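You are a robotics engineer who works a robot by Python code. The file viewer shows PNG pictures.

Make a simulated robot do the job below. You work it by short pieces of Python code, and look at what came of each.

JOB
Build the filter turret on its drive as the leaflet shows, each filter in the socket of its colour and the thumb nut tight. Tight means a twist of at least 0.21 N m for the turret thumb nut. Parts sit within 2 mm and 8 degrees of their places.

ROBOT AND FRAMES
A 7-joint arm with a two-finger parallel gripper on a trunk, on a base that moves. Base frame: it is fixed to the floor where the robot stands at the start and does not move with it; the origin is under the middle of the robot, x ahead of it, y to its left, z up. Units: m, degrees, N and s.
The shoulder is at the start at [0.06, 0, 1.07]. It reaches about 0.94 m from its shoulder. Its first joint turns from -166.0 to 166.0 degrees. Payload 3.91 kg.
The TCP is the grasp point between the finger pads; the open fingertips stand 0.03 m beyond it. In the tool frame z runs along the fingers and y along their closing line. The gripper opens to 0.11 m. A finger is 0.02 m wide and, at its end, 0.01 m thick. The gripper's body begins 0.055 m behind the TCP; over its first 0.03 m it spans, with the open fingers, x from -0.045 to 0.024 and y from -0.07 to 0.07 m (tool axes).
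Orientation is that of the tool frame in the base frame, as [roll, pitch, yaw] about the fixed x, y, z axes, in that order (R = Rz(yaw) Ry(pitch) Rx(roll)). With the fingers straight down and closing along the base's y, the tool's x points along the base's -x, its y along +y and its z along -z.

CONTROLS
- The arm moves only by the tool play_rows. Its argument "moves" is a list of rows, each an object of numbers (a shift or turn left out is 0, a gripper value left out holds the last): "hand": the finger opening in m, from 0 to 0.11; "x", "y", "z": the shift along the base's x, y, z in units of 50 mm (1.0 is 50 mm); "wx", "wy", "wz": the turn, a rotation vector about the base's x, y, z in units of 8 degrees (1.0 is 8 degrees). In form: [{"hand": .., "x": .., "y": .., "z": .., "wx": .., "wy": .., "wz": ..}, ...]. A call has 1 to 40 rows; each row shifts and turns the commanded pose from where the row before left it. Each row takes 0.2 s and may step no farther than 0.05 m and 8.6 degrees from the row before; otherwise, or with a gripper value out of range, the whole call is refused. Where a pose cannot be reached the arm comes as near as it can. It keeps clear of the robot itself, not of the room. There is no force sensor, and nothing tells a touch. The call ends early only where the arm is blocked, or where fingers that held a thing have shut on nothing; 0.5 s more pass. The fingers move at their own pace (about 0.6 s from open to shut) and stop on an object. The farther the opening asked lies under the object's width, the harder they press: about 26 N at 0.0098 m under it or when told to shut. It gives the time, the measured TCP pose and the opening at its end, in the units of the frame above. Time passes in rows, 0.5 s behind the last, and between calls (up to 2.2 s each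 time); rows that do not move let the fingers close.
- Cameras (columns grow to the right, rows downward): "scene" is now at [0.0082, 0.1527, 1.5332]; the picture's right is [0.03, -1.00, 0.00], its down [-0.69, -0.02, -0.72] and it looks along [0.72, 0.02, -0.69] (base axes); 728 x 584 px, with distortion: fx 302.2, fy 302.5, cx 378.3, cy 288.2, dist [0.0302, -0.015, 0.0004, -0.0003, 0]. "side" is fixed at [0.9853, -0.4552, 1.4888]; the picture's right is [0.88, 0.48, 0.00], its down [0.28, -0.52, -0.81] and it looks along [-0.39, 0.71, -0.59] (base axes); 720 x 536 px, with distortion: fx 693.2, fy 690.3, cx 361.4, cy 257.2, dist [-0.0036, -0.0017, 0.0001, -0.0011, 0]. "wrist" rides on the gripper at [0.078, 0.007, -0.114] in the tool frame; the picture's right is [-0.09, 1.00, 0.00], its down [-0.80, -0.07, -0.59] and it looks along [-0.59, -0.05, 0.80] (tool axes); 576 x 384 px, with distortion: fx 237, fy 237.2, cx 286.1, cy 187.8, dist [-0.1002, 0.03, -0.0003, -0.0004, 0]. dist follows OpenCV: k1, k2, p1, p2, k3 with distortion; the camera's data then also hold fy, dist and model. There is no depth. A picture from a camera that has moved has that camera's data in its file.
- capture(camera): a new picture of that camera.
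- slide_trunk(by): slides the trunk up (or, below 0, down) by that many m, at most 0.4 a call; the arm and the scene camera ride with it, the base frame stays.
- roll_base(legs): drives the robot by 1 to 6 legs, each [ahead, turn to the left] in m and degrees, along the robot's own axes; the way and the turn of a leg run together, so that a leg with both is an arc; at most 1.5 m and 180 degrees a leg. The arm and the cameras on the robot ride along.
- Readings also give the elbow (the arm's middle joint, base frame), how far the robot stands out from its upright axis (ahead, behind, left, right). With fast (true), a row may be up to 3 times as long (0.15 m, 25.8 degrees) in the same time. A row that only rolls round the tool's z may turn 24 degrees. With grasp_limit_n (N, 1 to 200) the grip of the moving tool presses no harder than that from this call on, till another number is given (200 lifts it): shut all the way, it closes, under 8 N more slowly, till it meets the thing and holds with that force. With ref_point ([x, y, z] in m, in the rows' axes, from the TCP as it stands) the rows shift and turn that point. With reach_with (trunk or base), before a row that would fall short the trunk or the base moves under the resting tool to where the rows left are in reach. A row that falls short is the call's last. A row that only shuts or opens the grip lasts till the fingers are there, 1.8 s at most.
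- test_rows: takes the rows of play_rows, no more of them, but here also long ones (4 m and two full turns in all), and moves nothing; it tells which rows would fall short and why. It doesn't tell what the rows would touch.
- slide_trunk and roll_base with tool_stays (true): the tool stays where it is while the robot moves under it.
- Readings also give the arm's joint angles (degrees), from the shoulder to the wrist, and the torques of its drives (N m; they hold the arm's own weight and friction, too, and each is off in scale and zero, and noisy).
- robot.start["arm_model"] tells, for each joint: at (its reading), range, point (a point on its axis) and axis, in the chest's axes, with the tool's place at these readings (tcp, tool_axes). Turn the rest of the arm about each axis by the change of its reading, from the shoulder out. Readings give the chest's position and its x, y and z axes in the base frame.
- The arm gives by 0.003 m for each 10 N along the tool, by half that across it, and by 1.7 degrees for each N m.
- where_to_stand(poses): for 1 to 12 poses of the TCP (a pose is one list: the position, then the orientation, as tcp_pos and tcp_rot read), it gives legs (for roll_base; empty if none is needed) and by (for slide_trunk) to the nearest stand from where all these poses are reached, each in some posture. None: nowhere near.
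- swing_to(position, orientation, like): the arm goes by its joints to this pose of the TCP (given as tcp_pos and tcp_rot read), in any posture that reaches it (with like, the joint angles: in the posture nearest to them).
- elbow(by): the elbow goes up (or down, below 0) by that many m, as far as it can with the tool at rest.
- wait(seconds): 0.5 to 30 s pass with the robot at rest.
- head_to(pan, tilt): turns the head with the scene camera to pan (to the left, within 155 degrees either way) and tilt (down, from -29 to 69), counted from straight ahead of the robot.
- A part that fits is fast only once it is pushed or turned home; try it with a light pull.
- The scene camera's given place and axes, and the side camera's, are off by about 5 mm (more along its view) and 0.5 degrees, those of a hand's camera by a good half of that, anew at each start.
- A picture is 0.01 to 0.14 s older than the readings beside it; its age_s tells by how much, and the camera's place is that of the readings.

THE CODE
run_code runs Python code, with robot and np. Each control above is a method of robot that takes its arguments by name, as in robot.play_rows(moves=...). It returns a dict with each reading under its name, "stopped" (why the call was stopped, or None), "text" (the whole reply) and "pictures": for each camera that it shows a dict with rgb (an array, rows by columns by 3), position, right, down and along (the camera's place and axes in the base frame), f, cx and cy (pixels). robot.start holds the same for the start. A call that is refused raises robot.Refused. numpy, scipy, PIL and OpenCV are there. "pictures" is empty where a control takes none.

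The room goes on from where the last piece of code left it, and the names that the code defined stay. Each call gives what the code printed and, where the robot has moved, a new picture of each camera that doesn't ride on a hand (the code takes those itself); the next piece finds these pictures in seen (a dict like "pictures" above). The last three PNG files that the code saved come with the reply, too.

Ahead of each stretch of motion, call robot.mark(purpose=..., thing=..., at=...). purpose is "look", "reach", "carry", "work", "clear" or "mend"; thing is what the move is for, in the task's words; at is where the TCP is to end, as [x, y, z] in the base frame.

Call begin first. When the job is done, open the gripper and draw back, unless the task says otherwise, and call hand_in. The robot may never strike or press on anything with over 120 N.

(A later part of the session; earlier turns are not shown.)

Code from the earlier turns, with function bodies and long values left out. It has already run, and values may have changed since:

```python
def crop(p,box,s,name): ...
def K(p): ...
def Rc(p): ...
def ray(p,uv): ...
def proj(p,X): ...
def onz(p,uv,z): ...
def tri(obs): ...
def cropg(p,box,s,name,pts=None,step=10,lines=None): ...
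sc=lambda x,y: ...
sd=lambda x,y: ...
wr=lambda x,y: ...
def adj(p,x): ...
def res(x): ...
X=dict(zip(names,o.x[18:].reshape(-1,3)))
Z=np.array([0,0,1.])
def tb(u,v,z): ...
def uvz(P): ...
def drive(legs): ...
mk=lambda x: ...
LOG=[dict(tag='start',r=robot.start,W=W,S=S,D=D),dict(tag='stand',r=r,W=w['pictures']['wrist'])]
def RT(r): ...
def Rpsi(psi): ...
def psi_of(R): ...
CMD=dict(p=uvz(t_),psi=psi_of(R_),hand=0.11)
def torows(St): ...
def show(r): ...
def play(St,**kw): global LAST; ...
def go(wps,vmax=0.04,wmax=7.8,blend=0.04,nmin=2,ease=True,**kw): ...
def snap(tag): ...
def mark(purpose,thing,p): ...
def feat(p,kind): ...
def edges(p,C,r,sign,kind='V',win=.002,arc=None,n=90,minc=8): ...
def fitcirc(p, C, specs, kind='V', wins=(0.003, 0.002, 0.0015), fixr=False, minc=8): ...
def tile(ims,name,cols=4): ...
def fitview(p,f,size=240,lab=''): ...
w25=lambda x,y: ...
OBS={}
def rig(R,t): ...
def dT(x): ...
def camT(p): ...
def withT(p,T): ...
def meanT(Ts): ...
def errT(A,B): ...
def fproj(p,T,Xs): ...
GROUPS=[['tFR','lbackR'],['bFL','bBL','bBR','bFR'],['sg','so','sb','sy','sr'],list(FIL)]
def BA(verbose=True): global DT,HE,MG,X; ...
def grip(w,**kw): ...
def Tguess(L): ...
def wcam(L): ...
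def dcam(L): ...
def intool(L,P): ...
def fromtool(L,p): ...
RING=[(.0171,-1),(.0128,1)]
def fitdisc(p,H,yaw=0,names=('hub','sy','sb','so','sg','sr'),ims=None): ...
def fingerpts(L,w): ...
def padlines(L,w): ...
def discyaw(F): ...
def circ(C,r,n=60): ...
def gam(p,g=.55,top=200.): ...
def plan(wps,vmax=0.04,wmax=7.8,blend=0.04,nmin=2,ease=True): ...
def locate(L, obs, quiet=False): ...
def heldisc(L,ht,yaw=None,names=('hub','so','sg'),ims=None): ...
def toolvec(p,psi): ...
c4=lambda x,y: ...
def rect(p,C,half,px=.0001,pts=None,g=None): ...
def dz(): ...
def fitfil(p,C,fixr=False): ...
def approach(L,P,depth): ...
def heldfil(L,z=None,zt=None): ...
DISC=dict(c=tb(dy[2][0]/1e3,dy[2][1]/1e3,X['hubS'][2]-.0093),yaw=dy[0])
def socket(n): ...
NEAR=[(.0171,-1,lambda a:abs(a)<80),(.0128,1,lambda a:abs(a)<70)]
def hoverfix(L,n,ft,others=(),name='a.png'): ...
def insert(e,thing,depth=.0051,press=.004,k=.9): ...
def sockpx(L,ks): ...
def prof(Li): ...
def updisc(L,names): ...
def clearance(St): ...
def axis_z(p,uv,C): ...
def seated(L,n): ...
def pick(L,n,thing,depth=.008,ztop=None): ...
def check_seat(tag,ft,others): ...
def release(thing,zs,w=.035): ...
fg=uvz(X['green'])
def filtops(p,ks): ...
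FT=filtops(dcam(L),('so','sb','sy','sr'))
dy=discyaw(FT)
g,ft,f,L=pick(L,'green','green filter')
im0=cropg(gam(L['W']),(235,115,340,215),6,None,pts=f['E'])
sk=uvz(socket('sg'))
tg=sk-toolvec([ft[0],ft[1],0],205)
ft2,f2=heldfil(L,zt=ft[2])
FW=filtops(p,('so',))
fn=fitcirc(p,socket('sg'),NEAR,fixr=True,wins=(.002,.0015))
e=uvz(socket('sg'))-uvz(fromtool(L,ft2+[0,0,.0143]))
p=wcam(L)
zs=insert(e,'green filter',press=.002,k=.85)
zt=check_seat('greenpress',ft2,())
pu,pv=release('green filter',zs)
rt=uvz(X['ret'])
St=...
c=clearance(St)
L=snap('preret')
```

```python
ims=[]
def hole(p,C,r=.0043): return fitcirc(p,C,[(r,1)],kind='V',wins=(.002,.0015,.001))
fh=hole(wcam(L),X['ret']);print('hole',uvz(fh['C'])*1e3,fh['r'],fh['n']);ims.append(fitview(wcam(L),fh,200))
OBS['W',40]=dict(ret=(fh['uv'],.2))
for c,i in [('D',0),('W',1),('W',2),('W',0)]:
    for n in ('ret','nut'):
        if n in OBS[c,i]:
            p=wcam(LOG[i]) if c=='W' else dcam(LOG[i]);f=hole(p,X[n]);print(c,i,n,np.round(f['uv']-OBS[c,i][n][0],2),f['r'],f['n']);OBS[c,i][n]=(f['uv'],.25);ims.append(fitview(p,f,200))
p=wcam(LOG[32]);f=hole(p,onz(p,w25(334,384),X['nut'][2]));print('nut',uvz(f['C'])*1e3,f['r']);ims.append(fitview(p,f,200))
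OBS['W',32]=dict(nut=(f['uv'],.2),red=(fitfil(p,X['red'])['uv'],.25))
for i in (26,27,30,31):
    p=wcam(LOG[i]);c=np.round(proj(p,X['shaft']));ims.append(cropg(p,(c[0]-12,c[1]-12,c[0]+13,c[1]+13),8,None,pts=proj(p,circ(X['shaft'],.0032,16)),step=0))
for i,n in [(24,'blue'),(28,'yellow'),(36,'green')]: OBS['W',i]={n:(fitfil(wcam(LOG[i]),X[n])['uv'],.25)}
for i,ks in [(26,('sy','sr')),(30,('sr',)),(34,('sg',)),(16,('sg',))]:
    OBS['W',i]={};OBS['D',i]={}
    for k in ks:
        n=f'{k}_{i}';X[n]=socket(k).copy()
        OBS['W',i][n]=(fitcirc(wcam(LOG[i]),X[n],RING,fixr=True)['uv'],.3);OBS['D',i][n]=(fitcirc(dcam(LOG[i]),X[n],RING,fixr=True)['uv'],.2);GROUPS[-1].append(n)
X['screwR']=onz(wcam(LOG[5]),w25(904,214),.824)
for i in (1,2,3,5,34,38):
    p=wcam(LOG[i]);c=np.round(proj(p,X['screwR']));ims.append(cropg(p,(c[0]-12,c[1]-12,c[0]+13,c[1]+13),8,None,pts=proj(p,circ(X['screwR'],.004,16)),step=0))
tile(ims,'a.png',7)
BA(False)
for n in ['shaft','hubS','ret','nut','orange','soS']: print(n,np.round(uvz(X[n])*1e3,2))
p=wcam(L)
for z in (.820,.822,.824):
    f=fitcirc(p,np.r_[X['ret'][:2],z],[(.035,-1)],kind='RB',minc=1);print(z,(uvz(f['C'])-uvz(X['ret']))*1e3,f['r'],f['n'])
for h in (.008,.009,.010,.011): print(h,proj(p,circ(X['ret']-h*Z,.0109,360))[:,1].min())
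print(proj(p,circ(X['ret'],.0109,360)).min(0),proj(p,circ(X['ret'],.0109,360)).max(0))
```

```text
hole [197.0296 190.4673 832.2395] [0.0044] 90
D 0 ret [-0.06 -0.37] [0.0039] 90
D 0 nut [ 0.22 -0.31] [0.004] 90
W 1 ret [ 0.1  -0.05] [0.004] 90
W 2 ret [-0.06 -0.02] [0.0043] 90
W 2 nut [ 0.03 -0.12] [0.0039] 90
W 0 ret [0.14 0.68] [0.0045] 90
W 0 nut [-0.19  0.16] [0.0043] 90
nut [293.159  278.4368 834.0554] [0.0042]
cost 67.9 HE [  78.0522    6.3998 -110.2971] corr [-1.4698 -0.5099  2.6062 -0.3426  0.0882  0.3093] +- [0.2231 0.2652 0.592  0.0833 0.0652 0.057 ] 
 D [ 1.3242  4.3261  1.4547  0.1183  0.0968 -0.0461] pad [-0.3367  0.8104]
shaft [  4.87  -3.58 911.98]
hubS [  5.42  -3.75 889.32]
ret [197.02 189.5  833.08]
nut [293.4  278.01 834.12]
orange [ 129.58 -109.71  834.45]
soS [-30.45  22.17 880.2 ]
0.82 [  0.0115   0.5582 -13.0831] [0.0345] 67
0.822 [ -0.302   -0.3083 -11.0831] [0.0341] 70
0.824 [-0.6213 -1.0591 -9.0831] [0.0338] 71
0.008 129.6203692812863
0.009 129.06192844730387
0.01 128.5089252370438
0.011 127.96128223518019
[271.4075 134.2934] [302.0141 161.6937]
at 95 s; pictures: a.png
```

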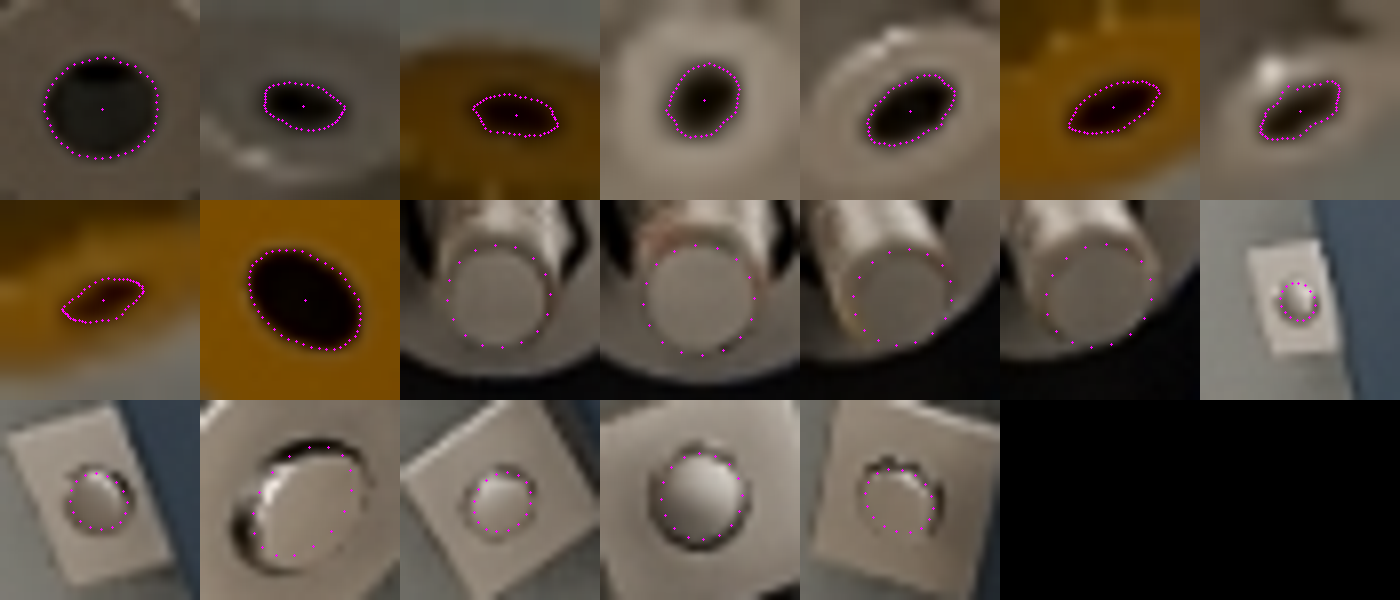

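```python
DISC['c'][2]=X['soS'][2]
FT=filtops(dcam(L),('so','sb','sy','sr','sg'));LM={k:FT[k]['C'].copy() for k in FT};print({k:(np.round(uvz(LM[k])*1e3,1),FT[k]['n']) for k in LM},discyaw({k:FT[k] for k in ('so','sb','sr','sg')}))
g=approach(L,X['ret'],.0092)
mark('reach','retainer plate',g)
go([(g[0],g[1],g[2]+.012,255,.038),(*g,255,.038)],vmax=.01,blend=.004)
grip(0.0)
L=snap('retgrip')
def heldhole(L,z=None,zt=None):
    C=fromtool(L,[0,0,zt or .021])
    if z is not None: C[2]=z
    f=hole(wcam(L),C);ft=intool(L,f['C']);print('hole in tool',ft*1e3,'r',f['r']*1e3,f['n'],'uv',f['uv'],'world',uvz(f['C'])*1e3);return ft,f
ft,f=heldhole(L,z=X['ret'][2])
im0=cropg(gam(L['W']),(235,115,340,215),6,None,pts=f['E'])
fd=hole(dcam(L),f['C']);print('side',(uvz(fd['C'])-uvz(f['C']))*1e3)
assert abs(LAST['opening']-.021)<.003 and abs(ft[0])<.003
sh=uvz(X['shaft']);tg=sh-toolvec([ft[0],ft[1],0],255)+[.0004,0,0];tg[2]=sh[2]+ft[2]+.013+.003
St=plan([(g[0],g[1],g[2]+.02,255,0,.014),(g[0]-.005,g[1]-.05,0.935,255,0),(.15,.035,0.97,255,0),(tg[0],tg[1],0.975,255,0),(*tg,255,0,.012)],vmax=.028,blend=.05)
c=clearance(St);print(c,len(St));assert min(c.values())>18
mark('carry','retainer plate',(tg[0],tg[1],0.923))
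play(St)
L=snap('rethover');ft2,f2=heldhole(L,zt=ft[2])
tile([im0,cropg(gam(L['W']),(170,0,410,240),3,None,pts=f2['E'])],'a.png',2)
def studfix(L,ft,h,ks=('sr','sg')):
    p=wcam(L);obs=[];ims=[]
    for k in ks:
        f=fitfil(p,LM[k]);print(k,np.round((uvz(f['C'])-uvz(LM[k]))*1e3,2),f['n'],f['r']);ims.append(fitview(p,f,250,k))
        if f['n']>90: obs.append((LM[k],f['uv'],.4))
    locate(L,obs);e=uvz(X['shaft'])-uvz(fromtool(L,ft+[0,0,h]));print('stud - part bottom',e*1e3)
    C=fromtool(L,ft);fd=hole(dcam(L),C);print('side says hole is off by',(uvz(fd['C'])-uvz(C))*1e3,fd['r']);ims.append(fitview(dcam(L),fd,250))
    tile(ims,'b.png',4);cropg(gam(L['D'],.7),(340,200,470,320),7,'c.png');return e
e=studfix(L,ft2,.013)
```

```text
{'so': (array([-30.9,  21.3, 889.5]), 124), 'sb': (array([ 17.7,  37.7, 889.5]), 128), 'sy': (array([ 49.2,  -2.3, 889.5]), 66), 'sr': (array([ 19.4, -45.4, 889.5]), 139), 'sg': (array([-29.5, -30. , 889.5]), 138)} (np.float64(1.0522468676629322), np.float64(0.9924200294979026), array([ 5.0638, -3.8784]))
off [ 0.2835 -0.3661  0.3309] goal [196.8238 189.7577 853.6184]
t 95.8 stop None | cmd [196.8 189.8 853.6] 255.0 | meas-cmd [ 0.7 -0.3  0.5] psi 255.1 tilt [0.05 0.19] open 0.0373
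   q [0.4, 56.7, 13.7, 93.8, -21.5, 32.0, -49.9] tau [-1.32, -21.72, 2.22, -4.9, -0.12, 0.0, 0.04] trunk 0.005 elbow [-0.003  0.108  1.341]
t 96.4 stop None | cmd [196.8 189.8 853.6] 255.0 | meas-cmd [ 0.8 -0.1  0.4] psi 255.1 tilt [0.05 0.19] open 0.0206
   q [0.4, 56.7, 13.7, 93.8, -21.5, 32.0, -49.9] tau [-1.01, -21.7, 2.45, -4.83, -0.01, 0.12, -0.01] trunk 0.005 elbow [-0.002  0.111  1.338]
snap 41 retgrip cam in tool [  77.8    7.6 -113.8] cam in cmd [  78.1    6.7 -113.9]
hole in tool [ 0.7796  0.1042 21.4274] r [4.383] 90 uv [286.267  161.3911] world [197.5957 189.5489 833.0831]
side [ 0.115  -0.1857  0.    ]
{'fore': 59, 'wall': 92, 'wrist': 62, 'cam': 100, 'body': 46, 'fing': 58} 19
t 100.5 stop None | cmd [  5.6  -2.9 949.4] 255.0 | meas-cmd [0.7 1.  0.1] psi 255.1 tilt [0.05 0.19] open 0.0206
   q [30.6, 29.7, 15.8, 132.7, -22.5, 20.0, -71.2] tau [-1.75, -13.76, 1.22, -4.01, -0.15, -0.03, 0.09] trunk 0.005 elbow [-0.147 -0.002  1.471]
snap 42 rethover cam in tool [  78.4    9.2 -113.8] cam in cmd [  77.6    8.7 -113.6]
hole in tool [ 0.7885  0.1349 21.4243] r [4.3978] 90 uv [286.3134 161.3777] world [  5.4682  -1.9622 928.6479]
sr [ 0.59 -0.08  0.  ] 131 [0.014  0.0097]
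sg [ 0.42 -0.14  0.  ] 129 [0.0139 0.0097]
located: true-cmd [-0.19  1.65  0.47] true-read [-0.86  0.63  0.38] psi 255.08 rms 0.26
stud - part bottom [-0.2038 -1.7838 -3.4735]
side says hole is off by [-0.2147  0.7475  0.    ] [0.0039]
at 100 s; pictures: scene, side, a.png, b.png, c.png
```

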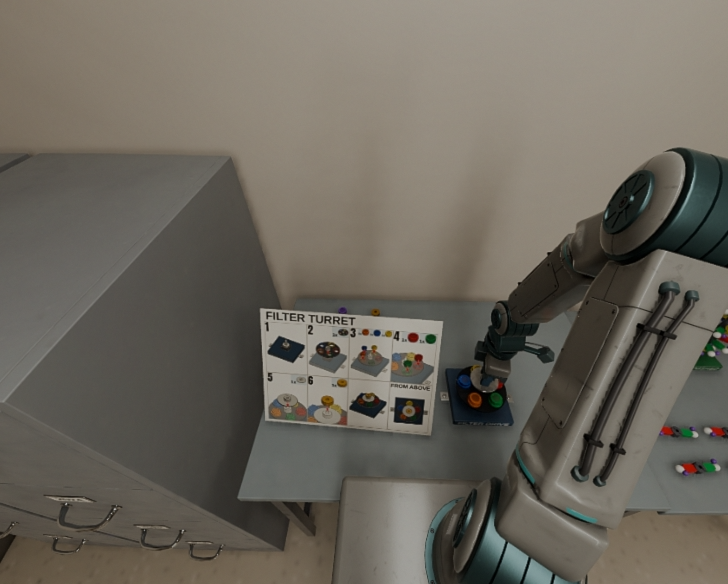

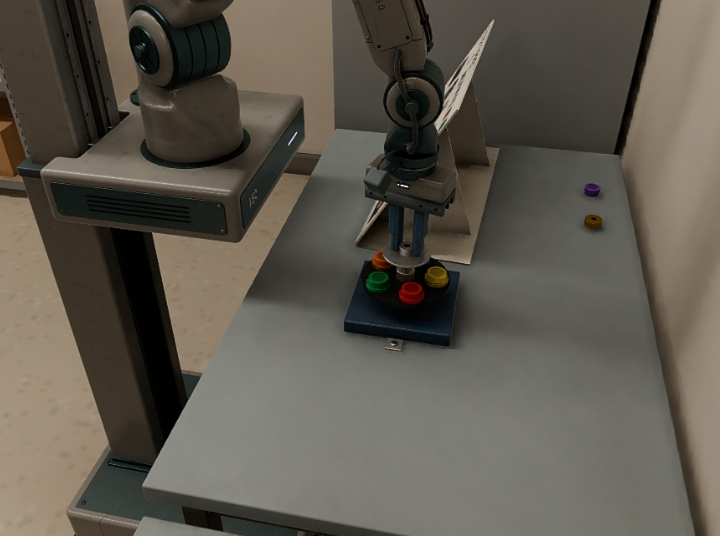

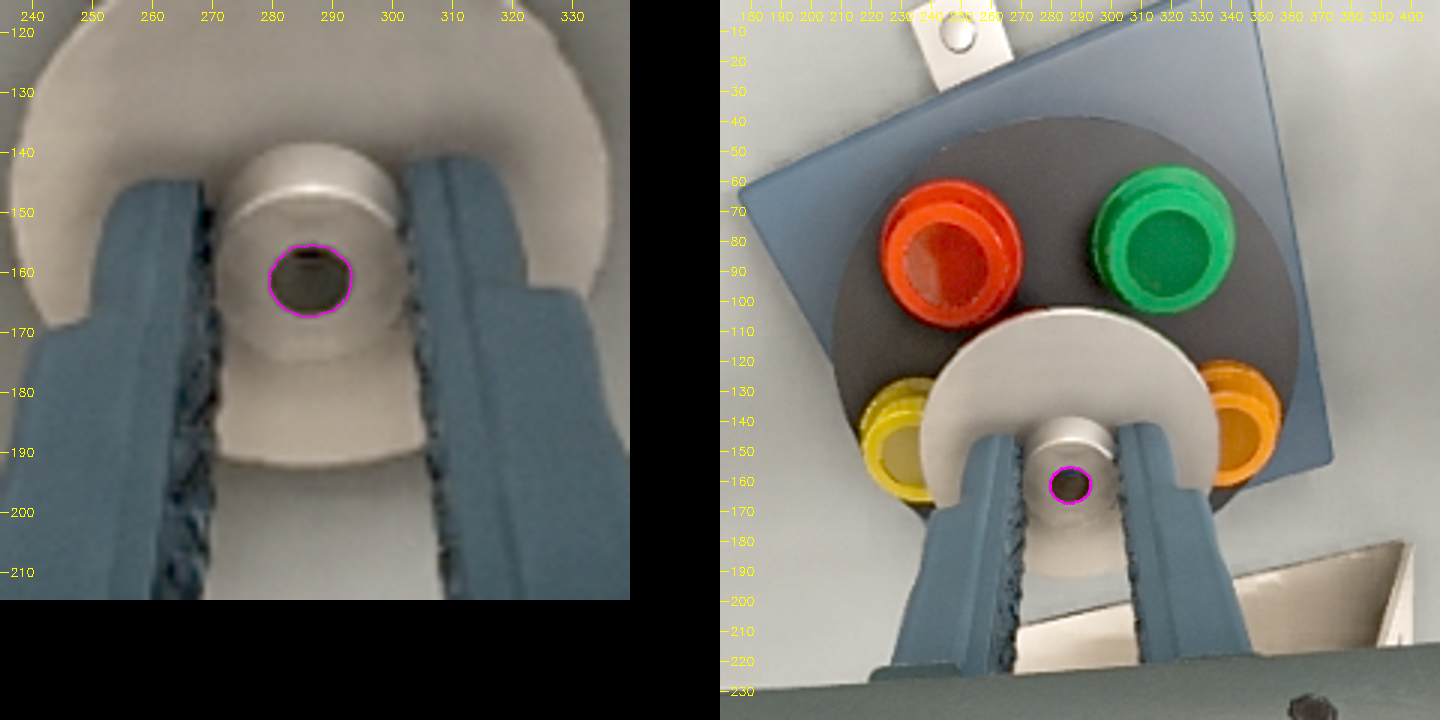

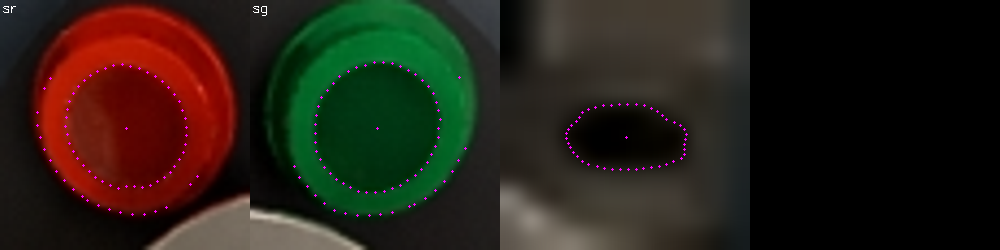

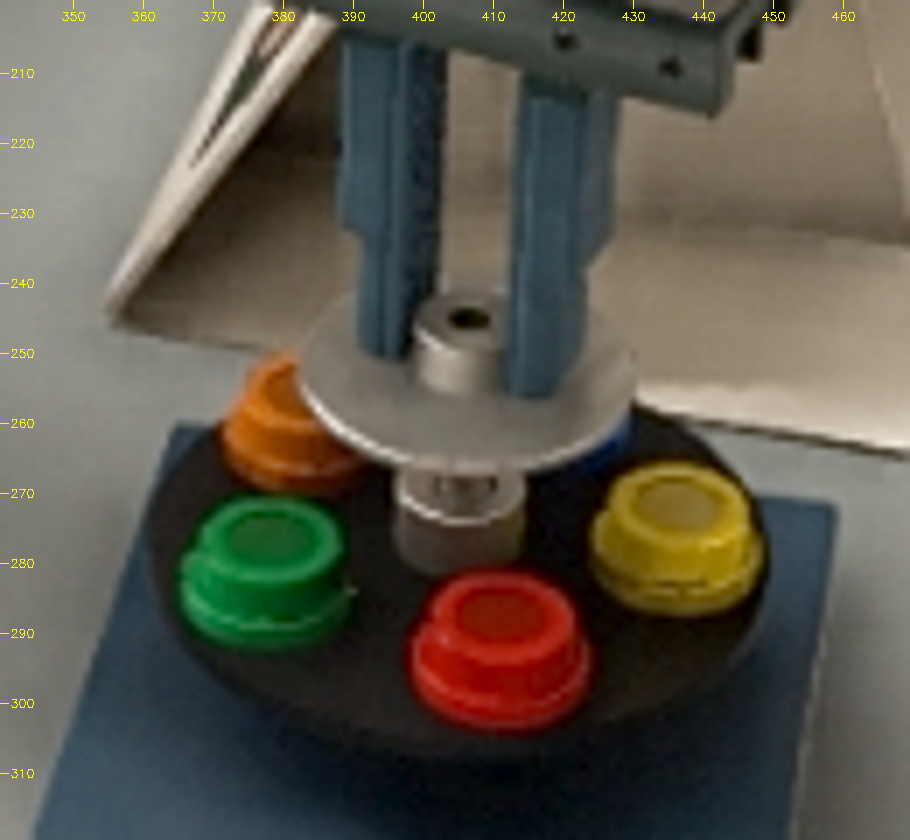

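```python
q=CMD['p']+[-.0001,-.0017,e[2]];zs=q[2]-(X['shaft'][2]-X['hubS'][2])
mark('work','retainer plate',(q[0],q[1],zs))
go([(q[0],q[1],q[2]+.002,255,0,.0014),(q[0],q[1],q[2]-.0045,255,0,.0022)],blend=.0005,ease=False)
if dz()<.002:
    go([(q[0],q[1],zs-.004,255,0)],vmax=.006,ease=(1,3))
L=snap('retpress');ft3,f3=heldhole(L,zt=ft[2]);print('top',uvz(fromtool(L,ft2))*1e3)
cropg(gam(L['W']),(170,0,410,240),4,'a.png')
cropg(gam(L['D'],.7),(340,200,470,320),7,'c.png')
```

```text
t 101.7 stop None | cmd [  5.5  -4.6 941.4] 255.0 | meas-cmd [-0.2  1.6  1.1] psi 255.2 tilt [-0.02  0.32] open 0.0206
   q [30.5, 30.8, 15.1, 132.6, -23.1, 19.0, -71.1] tau [-0.11, -14.17, 0.5, -4.25, -0.25, 0.06, 0.03] trunk 0.005 elbow [-0.141 -0.003  1.468]
t 102.9 stop None | cmd [  5.5  -4.6 919.3] 255.0 | meas-cmd [0.7 0.8 6.5] psi 255.0 tilt [0.05 0.19] open 0.0206
   q [27.9, 33.7, 12.5, 132.2, -24.6, 16.2, -69.3] tau [-1.94, -11.05, 0.78, -2.64, -0.22, -0.54, 0.04] trunk 0.005 elbow [-0.125 -0.002  1.457]
snap 43 retpress cam in tool [  77.4    8.  -112.6] cam in cmd [  76.8    7.5 -118.8]
hole in tool [-0.0099  1.7371 21.4277] r [6.1208] 25 uv [288.9063 162.242 ] world [  4.6435  -2.4635 904.283 ]
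top [  5.985   -3.6488 904.2837]
at 103 s; pictures: scene, side, a.png, c.png
```

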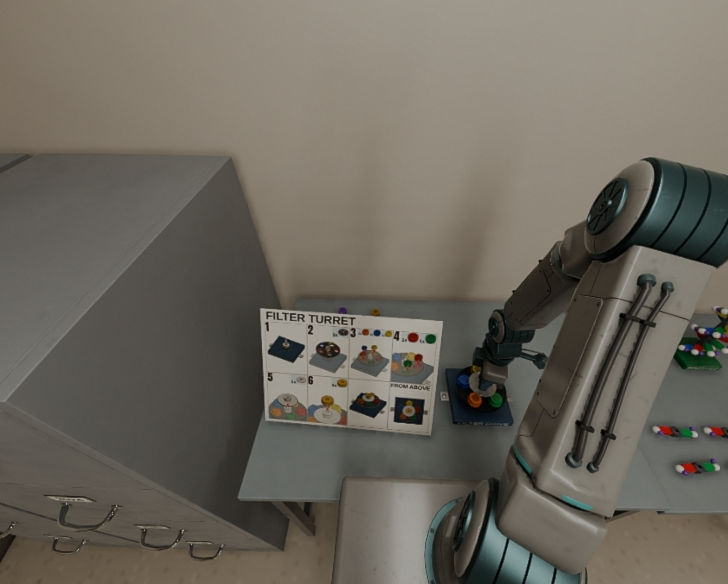

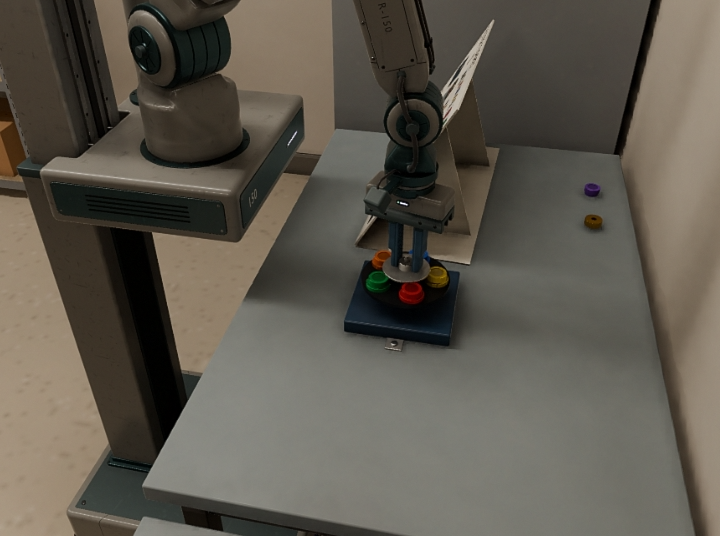

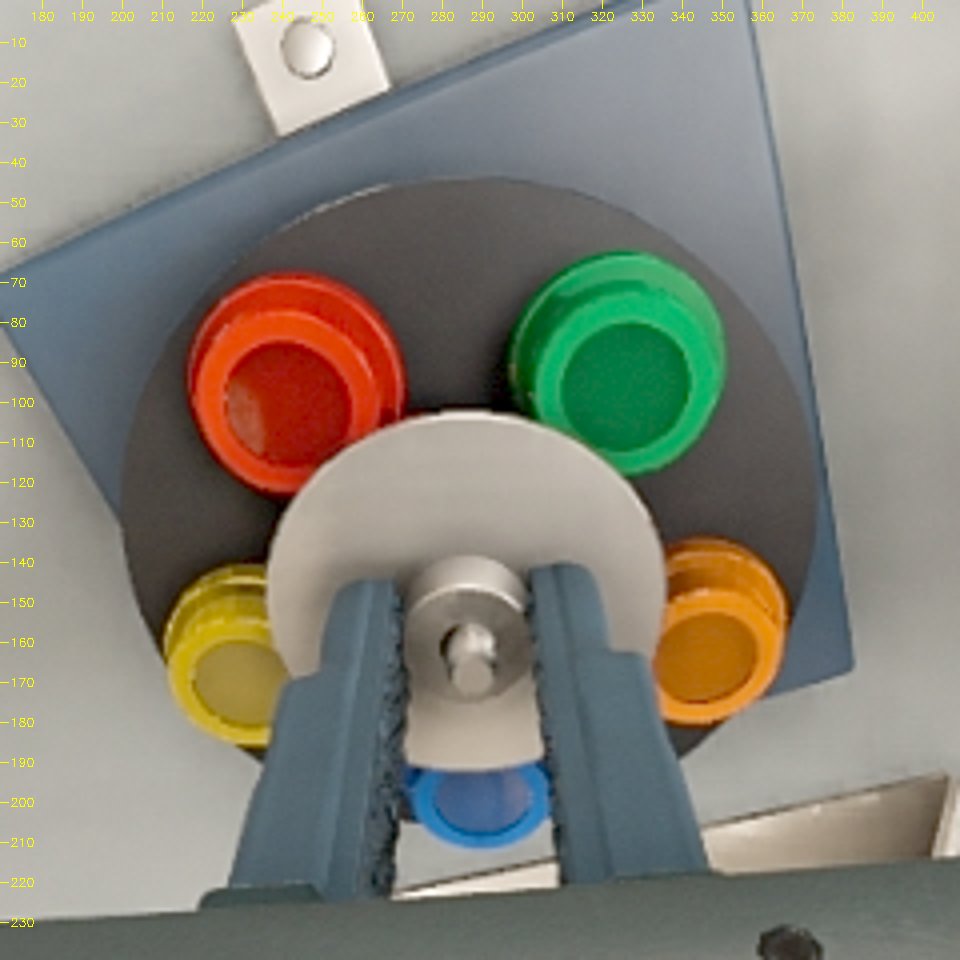

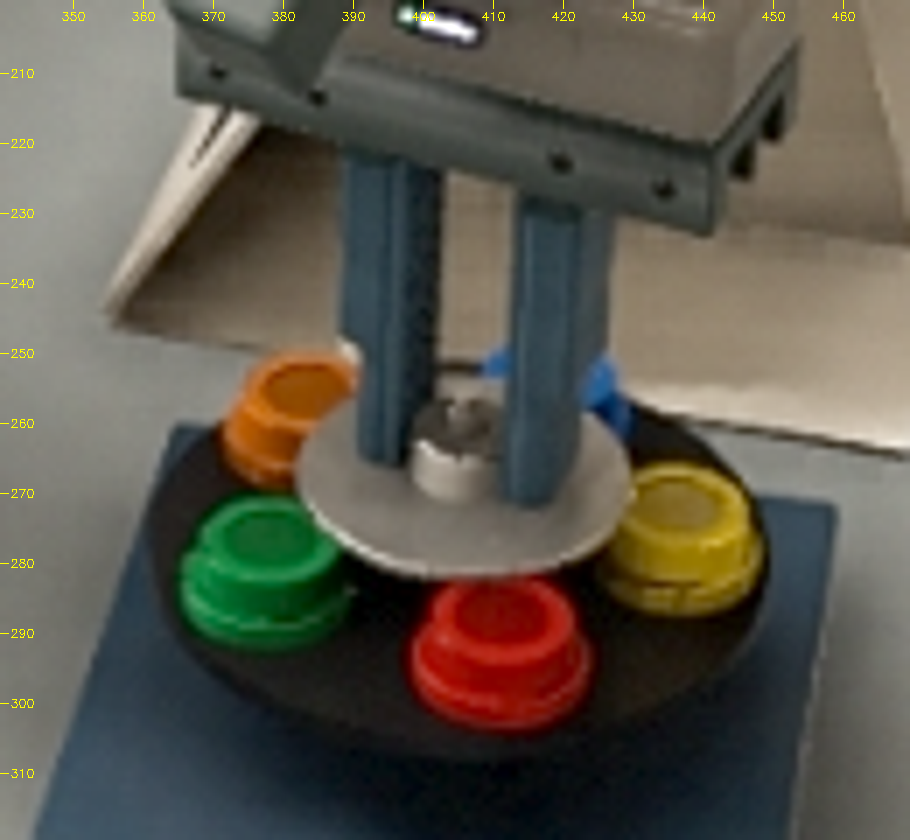

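```python
p=wcam(L);obs=[];ims=[]
for k in ('sr','sg','so','sy'):
    f=fitcirc(p,LM[k],[(.0097,1)],kind='C',minc=3,fixr=True,wins=(.002,.0015));print(k,np.round((uvz(f['C'])-uvz(LM[k]))*1e3,2),f['n']);ims.append(fitview(p,f,250,k))
    fd=fitfil(dcam(LOG[40]),LM[k]);print('   tri',uvz(tri([(p,f['uv']),(dcam(L),fd['uv'])])[0])*1e3)
    if k!='sy': obs.append((LM[k],f['uv'],.3))
locate(L,obs);print('top',uvz(fromtool(L,ft2))*1e3)
for i in (41,42,43):
    Li=LOG[i];C=fromtool(Li,ft2+[0,0,.011]);f=fitcirc(dcam(Li),C,[(.0341,-1,lambda a:abs(a)<95)],kind='Y',fixr=True,minc=3,wins=(.003,.002));print(i,'plate z',round(C[2]*1e3,1),'side offset',(uvz(f['C'])-uvz(C))*1e3,f['uv'],f['n']);ims.append(fitview(dcam(Li),f,250))
p=wcam(L);ims.append(cropg(gam(p),(270,145,302,177),7.8,None,pts=proj(p,np.r_[circ(X['shaft'],.0032,16),circ(fromtool(L,ft2),.0044,16)]),step=0))
tile(ims,'a.png',4)
print({n:round(X[n][2]*1e3,1) for n in ['tFR','lbackR','hub','sy','flange','hubS','soS','orange','ret','nut','shaft','bFL']})
```

```text
sr [0.61 0.12 0.  ] 79
   tri [ 19.652  -45.4017 889.716 ]
sg [0.08 0.17 0.  ] 82
   tri [-29.5242 -29.8184 889.3471]
so [0.23 0.77 0.  ] 67
   tri [-30.9579  22.7263 888.5351]
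sy [1.07 0.13 0.  ] 60
   tri [ 49.479   -2.8321 890.2875]
located: true-cmd [0.57 1.54 5.76] true-read [-0.1   0.77 -0.77] psi 255.02 rms 0.7
top [  5.7332  -3.6781 903.6071]
41 plate z 822.1 side offset [-0.7642 -1.086   0.    ] [535.5197 246.6207] 47
42 plate z 917.5 side offset [ 0.3895 -2.1564  0.    ] [406.3696 252.7159] 40
43 plate z 892.6 side offset [ 0.2171 -1.792   0.    ] [405.8606 267.4961] 40
{'tFR': np.float64(819.2), 'lbackR': np.float64(819.4), 'hub': np.float64(839.5), 'sy': np.float64(830.0), 'flange': np.float64(868.9), 'hubS': np.float64(889.3), 'soS': np.float64(880.2), 'orange': np.float64(834.5), 'ret': np.float64(833.1), 'nut': np.float64(834.1), 'shaft': np.float64(912.0), 'bFL': np.float64(840.2)}
at 103 s; pictures: a.png
```

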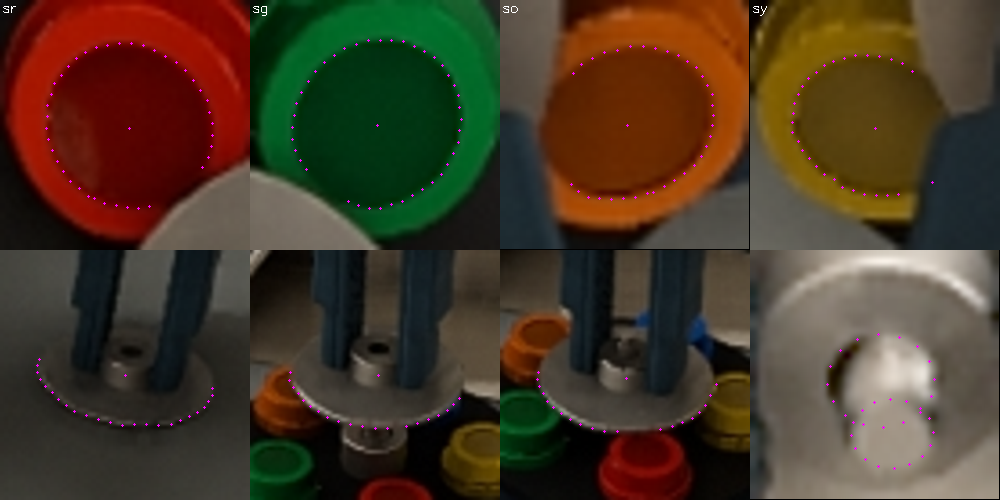

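```python
for i,pts in [(32,[w25(20,205),w25(300,560)]),(36,[(100+20/2.5,440/2.5),(100+240/2.5,517/2.5)]),(13,[(20,277),(560,277)])]:
    print('table back edge',np.round(uvz(onz(wcam(LOG[i]),pts,.8194))*1e3))
print('wall/cabinet line',uvz(onz(dcam(L),(623,156),.8194)))
pu,pv=release('retainer plate',.9235,w=.030)
nt=uvz(X['nut'])
St=plan([(pu,pv,0.94,255,0.03,.02),(pu+.008,pv,0.972,252,0.046),(.20,.04,0.96,228,0.046),(nt[0]-.005,nt[1]-.02,0.925,192,0.046),(nt[0],nt[1],0.90,190,0.046),(nt[0],nt[1],0.876,190,0.046)],vmax=.036,blend=.05)
c=clearance(St);print(c,len(St),clearance(np.array([St[-1],St[-1]-[0,0,.023,0,0]])));assert min(c.values())>15
t=robot.test_rows(moves=torows(np.r_[St,[St[-1]-[0,0,.024,0,0]]]))['text'];print(t);assert 'every row' in t
mark('reach','thumb nut',(nt[0],nt[1],0.853))
play(St)
L=snap('prenut')
cropg(gam(L['W'],.7,150.),(235,100,340,200),8,'b.png')
cropg(gam(L['D'],.7),(340,210,470,320),9,'c.png')
```

```text
table back edge [[363. 214. 819.]
 [368. 356. 819.]]
table back edge [[ 363. -219.  819.]
 [ 364. -138.  819.]]
table back edge [[ 298. -491.  819.]
 [ 365.  251.  819.]]
wall/cabinet line [0.3725 0.5575 0.8194]
t 103.6 stop None | cmd [  5.5  -4.6 924. ] 255.0 | meas-cmd [1.2 0.5 0.8] psi 255.1 tilt [0.05 0.19] open 0.0298
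   q [28.3, 33.4, 12.7, 132.2, -24.6, 16.4, -69.5] tau [-1.52, -14.7, 1.29, -3.25, -0.12, -0.02, 0.07] trunk 0.005 elbow [-0.13  -0.003  1.458]
{'fore': 93, 'wall': 20, 'wrist': 68, 'cam': 89, 'body': 48, 'fing': 92} 18 {'fore': 84, 'wall': 20, 'wrist': 185, 'cam': 141, 'body': 197, 'fing': 189}
every row is in reach
t 107.5 stop None | cmd [293.4 278.  876. ] 190.0 | meas-cmd [-0.   0.9  3.4] psi 190.2 tilt [-0.  0.] open 0.0454
   q [-15.2, 66.4, 1.4, 63.1, -1.9, 50.5, 6.3] tau [-0.63, -25.41, 1.13, -7.08, -0.12, -0.02, -0.02] trunk 0.005 elbow [0.008 0.198 1.278]
snap 44 prenut cam in tool [  79.1    8.9 -111.8] cam in cmd [  79.     9.5 -115.2]
at 108 s; pictures: scene, side, b.png, c.png
```

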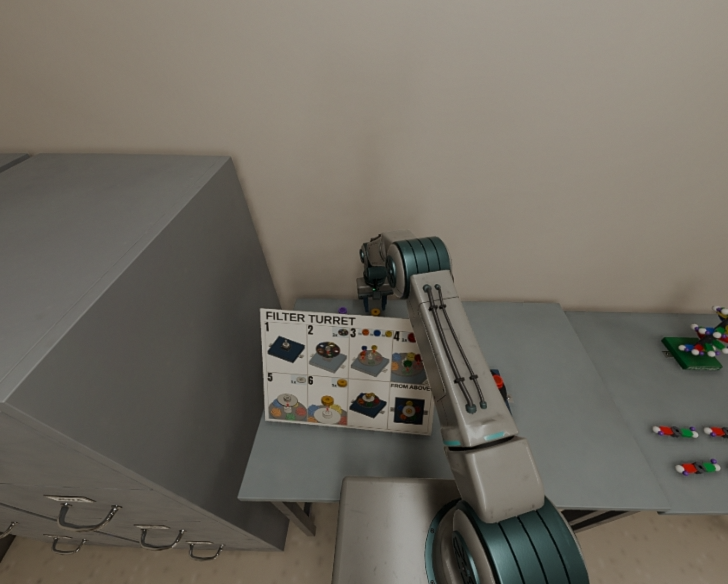

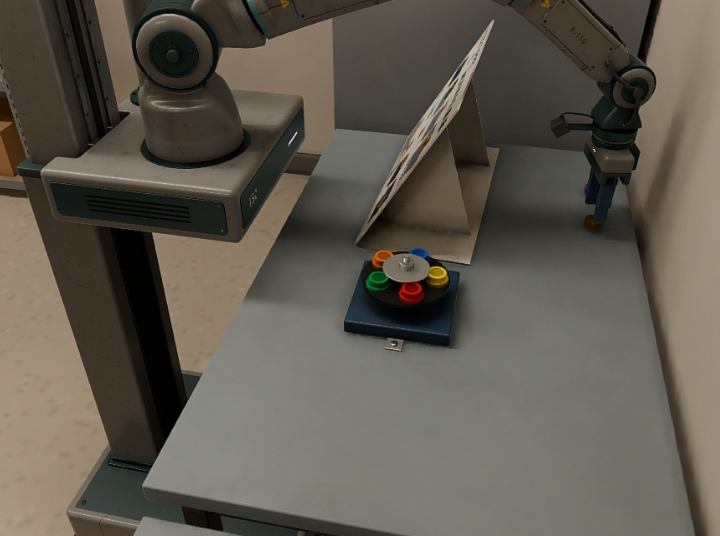

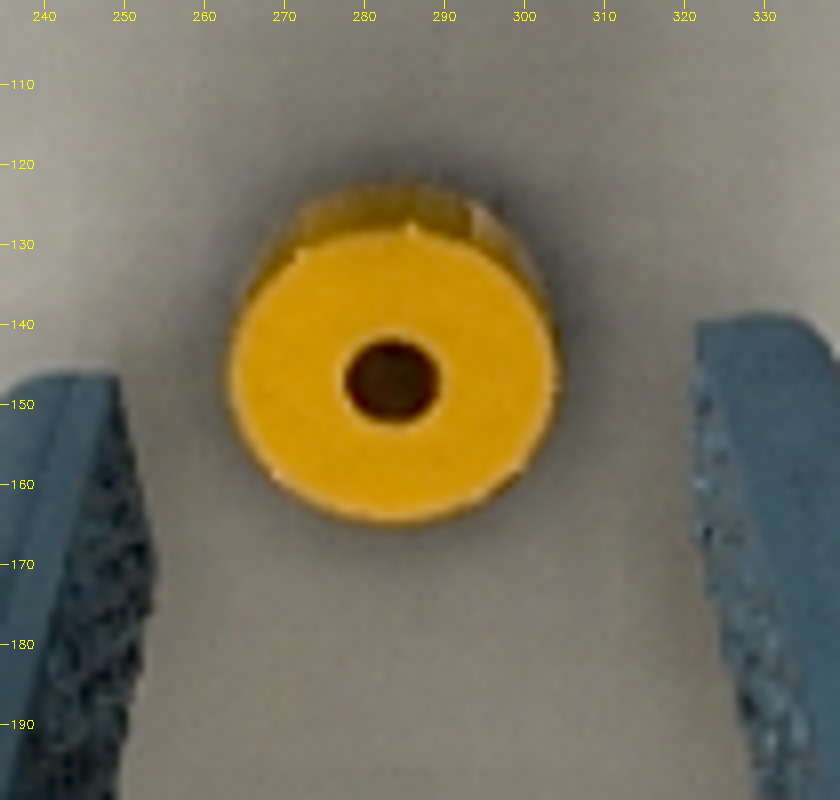

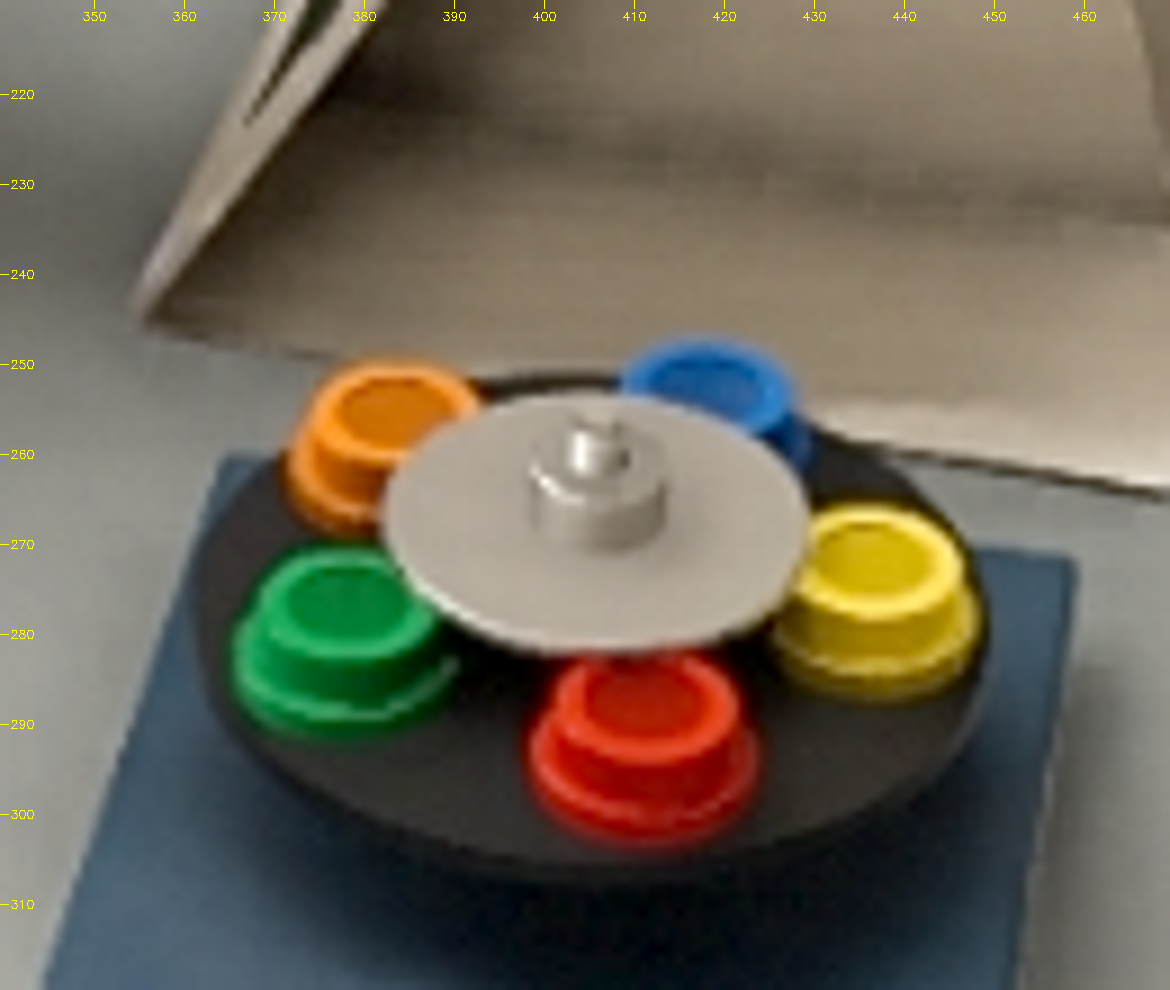

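```python
f=fitcirc(dcam(L),tb(.0057,-.0037,.8926),[(.0341,-1,lambda a:abs(a)<95)],kind='Y',fixr=True,minc=3,wins=(.003,.002));print('retainer now',f['uv'],'pressed [405.86 267.50]')
f=fitcirc(dcam(L),tb(.0057,-.0037,.8926),[(.0341,-1,lambda a:abs(a)>85)],kind='Y',fixr=True,minc=3,wins=(.003,.002));print('far edge',uvz(f['C'])*1e3,axis_z(dcam(L),f['uv'],X['shaft']))
FT=filtops(dcam(L),('sr','sg'));print({k:np.round((uvz(FT[k]['C'])-uvz(LM[k]))*1e3,2) for k in FT})
p=wcam(L);fh=hole(p,X['nut']);fo=fitcirc(p,fh['C'],[(.0149,-1)],kind='C');print(uvz(fh['C'])*1e3,fh['r'],uvz(fo['C'])*1e3,fo['r'],uvz(X['nut'])*1e3)
for h in (.009,.010,.011,.012,.014): print(h,proj(p,circ(fh['C']-h*Z,fo['r'][0]+.0002,360))[:,1].min())
g=approach(L,fh['C'],.0102);g[2]+=.0006
mark('reach','thumb nut',g)
go([(g[0],g[1],g[2]+.013,190,.046),(*g,190,.046)],vmax=.01,blend=.004)
grip(0.0)
L=snap('nutgrip')
ft,f=heldhole(L,z=X['nut'][2])
tile([cropg(gam(L['W']),(235,115,340,215),6,None,pts=f['E']),cropg(gam(L['D']),(570,190,620,240),12,None)],'a.png',2)
```

```text
retainer now [405.9973 267.3355] pressed [405.86 267.50]
far edge [  5.8295  -4.5443 892.6   ] (np.float64(0.8917962853976324), np.float64(0.0008334303020260777))
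{'sr': array([-0.04,  0.13,  0.  ]), 'sg': array([-0.23, -0.01,  0.  ])}
[294.4742 277.4276 834.1206] [0.0043] [294.3822 277.4459 834.1206] [0.0147] [293.4048 278.0101 834.1206]
0.009 123.15528549062434
0.01 122.64037571624314
0.011 122.13044607281472
0.012 121.62542589329335
0.014 120.62983774822841
off [-0.1883  1.1768  2.8797] goal [294.606  276.6038 851.6168]
t 108.8 stop None | cmd [294.6 276.6 852.2] 190.0 | meas-cmd [-0.8  1.2  0.5] psi 190.2 tilt [-0.  0.] open 0.0454
   q [-15.0, 69.3, 1.4, 61.6, -1.9, 49.0, 6.0] tau [-0.64, -25.29, 1.11, -7.01, -0.11, -0.01, -0.02] trunk 0.005 elbow [0.014 0.2   1.258]
t 109.6 stop None | cmd [294.6 276.6 852.2] 190.0 | meas-cmd [-0.6  1.5  0.3] psi 190.2 tilt [-0.  0.] open 0.0283
   q [-15.0, 69.4, 1.4, 61.6, -1.9, 49.1, 6.0] tau [-0.81, -25.0, 0.59, -7.12, -0.02, 0.08, 0.03] trunk 0.005 elbow [0.016 0.196 1.256]
snap 45 nutgrip cam in tool [  79.7    7.1 -112.6] cam in cmd [  80.1    8.4 -112.9]
hole in tool [ 0.1707  0.1002 18.2604] r [4.2755] 90 uv [286.3773 164.7743] world [293.4624 277.5344 834.1206]
at 110 s; pictures: scene, side, a.png
```

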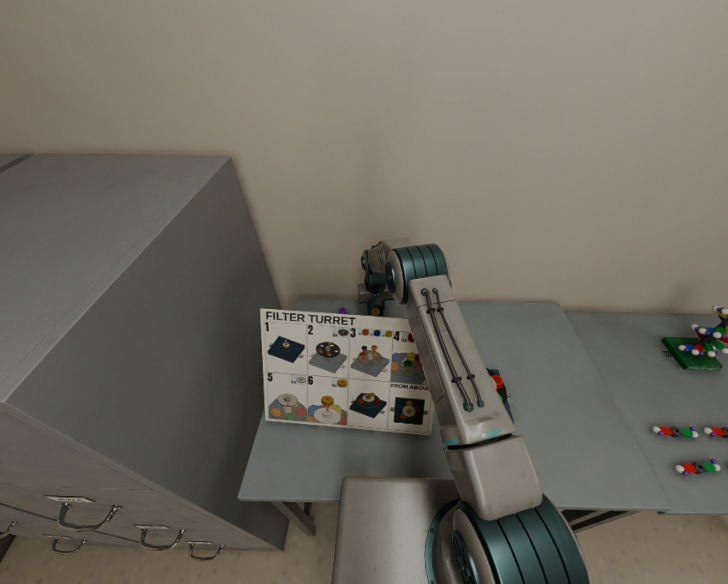

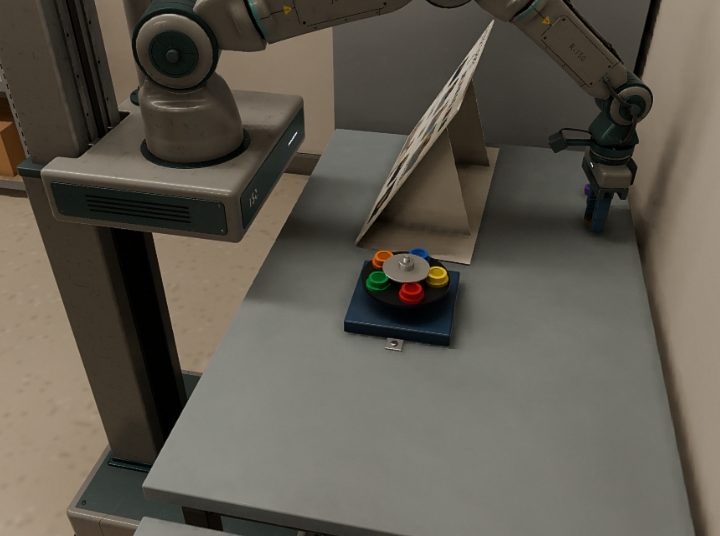

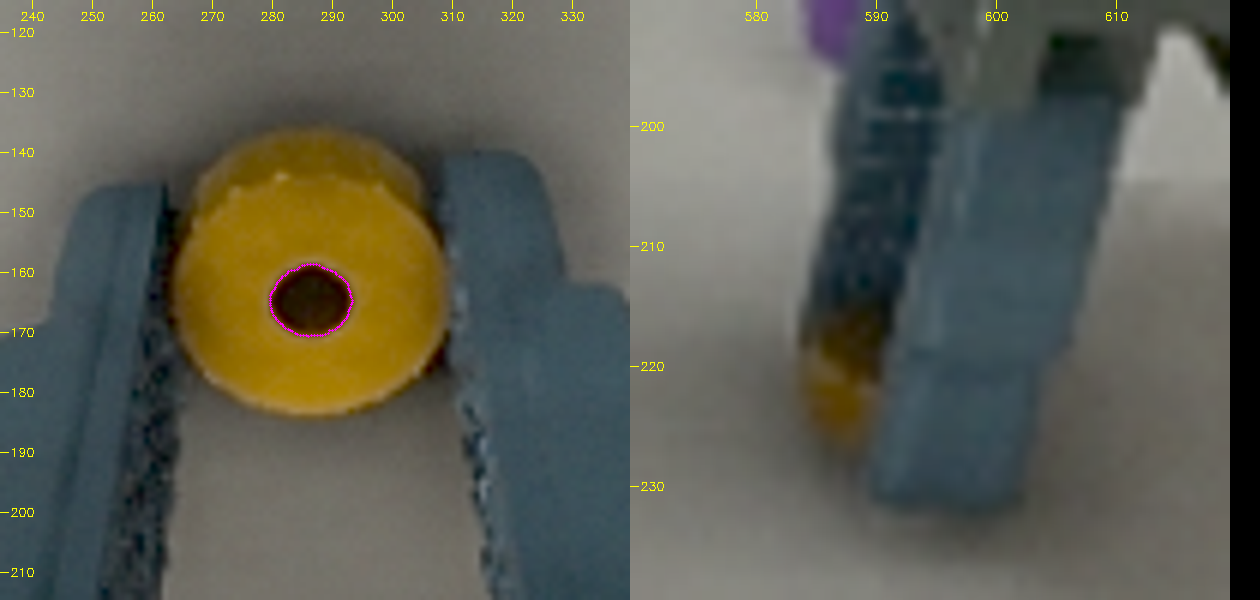

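```python
HN=.0146;PS=330
sh=uvz(X['shaft']);tg=sh-toolvec([ft[0],ft[1],0],PS)+[.0004,-.0006,0];tg[2]=sh[2]+ft[2]+HN+.004
St=plan([(g[0],g[1],g[2]+.02,190,0,.014),(g[0]-.03,g[1]-.04,0.92,205,0),(.17,.04,0.965,275,0),(tg[0],tg[1],0.974,PS,0),(*tg,PS,0,.012)],vmax=.029,blend=.05)
c=clearance(St);print(c,len(St));assert min(c.values())>15
t=robot.test_rows(moves=torows(St))['text'];print(t);assert 'every row' in t
mark('carry','thumb nut',(tg[0],tg[1],0.944))
play(St)
L=snap('nuthover');ft2,f2=heldhole(L,zt=ft[2])
cropg(gam(L['W']),(170,0,410,240),4,'a.png',pts=f2['E'])
LM['sy']=tb(.0493,-.0028,.8897)
e=studfix(L,ft2,HN,ks=('sr','sy','sg'))
```

```text
{'fore': 84, 'wall': 19, 'wrist': 63, 'cam': 96, 'body': 47, 'fing': 88} 25
every row is in reach
t 114.7 stop None | cmd [  5.2  -4.  948.8] 330.0 | meas-cmd [-1.6 -0.6 -0.3] psi 330.2 tilt [-0.04  0.14] open 0.0283
   q [45.1, 33.0, 32.1, 132.9, -43.8, 24.6, -126.9] tau [-1.72, -14.44, 2.71, -3.64, -0.16, 0.0, 0.08] trunk 0.005 elbow [-0.164 -0.048  1.461]
snap 46 nuthover cam in tool [  76.6    5.5 -113. ] cam in cmd [  75.7    6.7 -112.6]
hole in tool [ 0.1981  0.0429 18.2601] r [4.3551] 63 uv [286.2831 164.7448] world [  3.305   -3.0032 930.4026]
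sr [0.18 0.15 0.  ] 104 [0.0138 0.0097]
sy [0.14 0.44 0.  ] 107 [0.0137 0.0097]
sg [ 0.37 -0.47  0.  ] 86 [0.0137 0.0095]
located: true-cmd [-2.16  0.8  -0.26] true-read [-0.59  1.36  0.08] psi 330.17 rms 0.36
stud - part bottom [ 1.732  -0.3032 -3.7417]
side says hole is off by [18.0832  3.9452  0.    ] [0.0197]
at 115 s; pictures: scene, side, a.png, b.png, c.png
```

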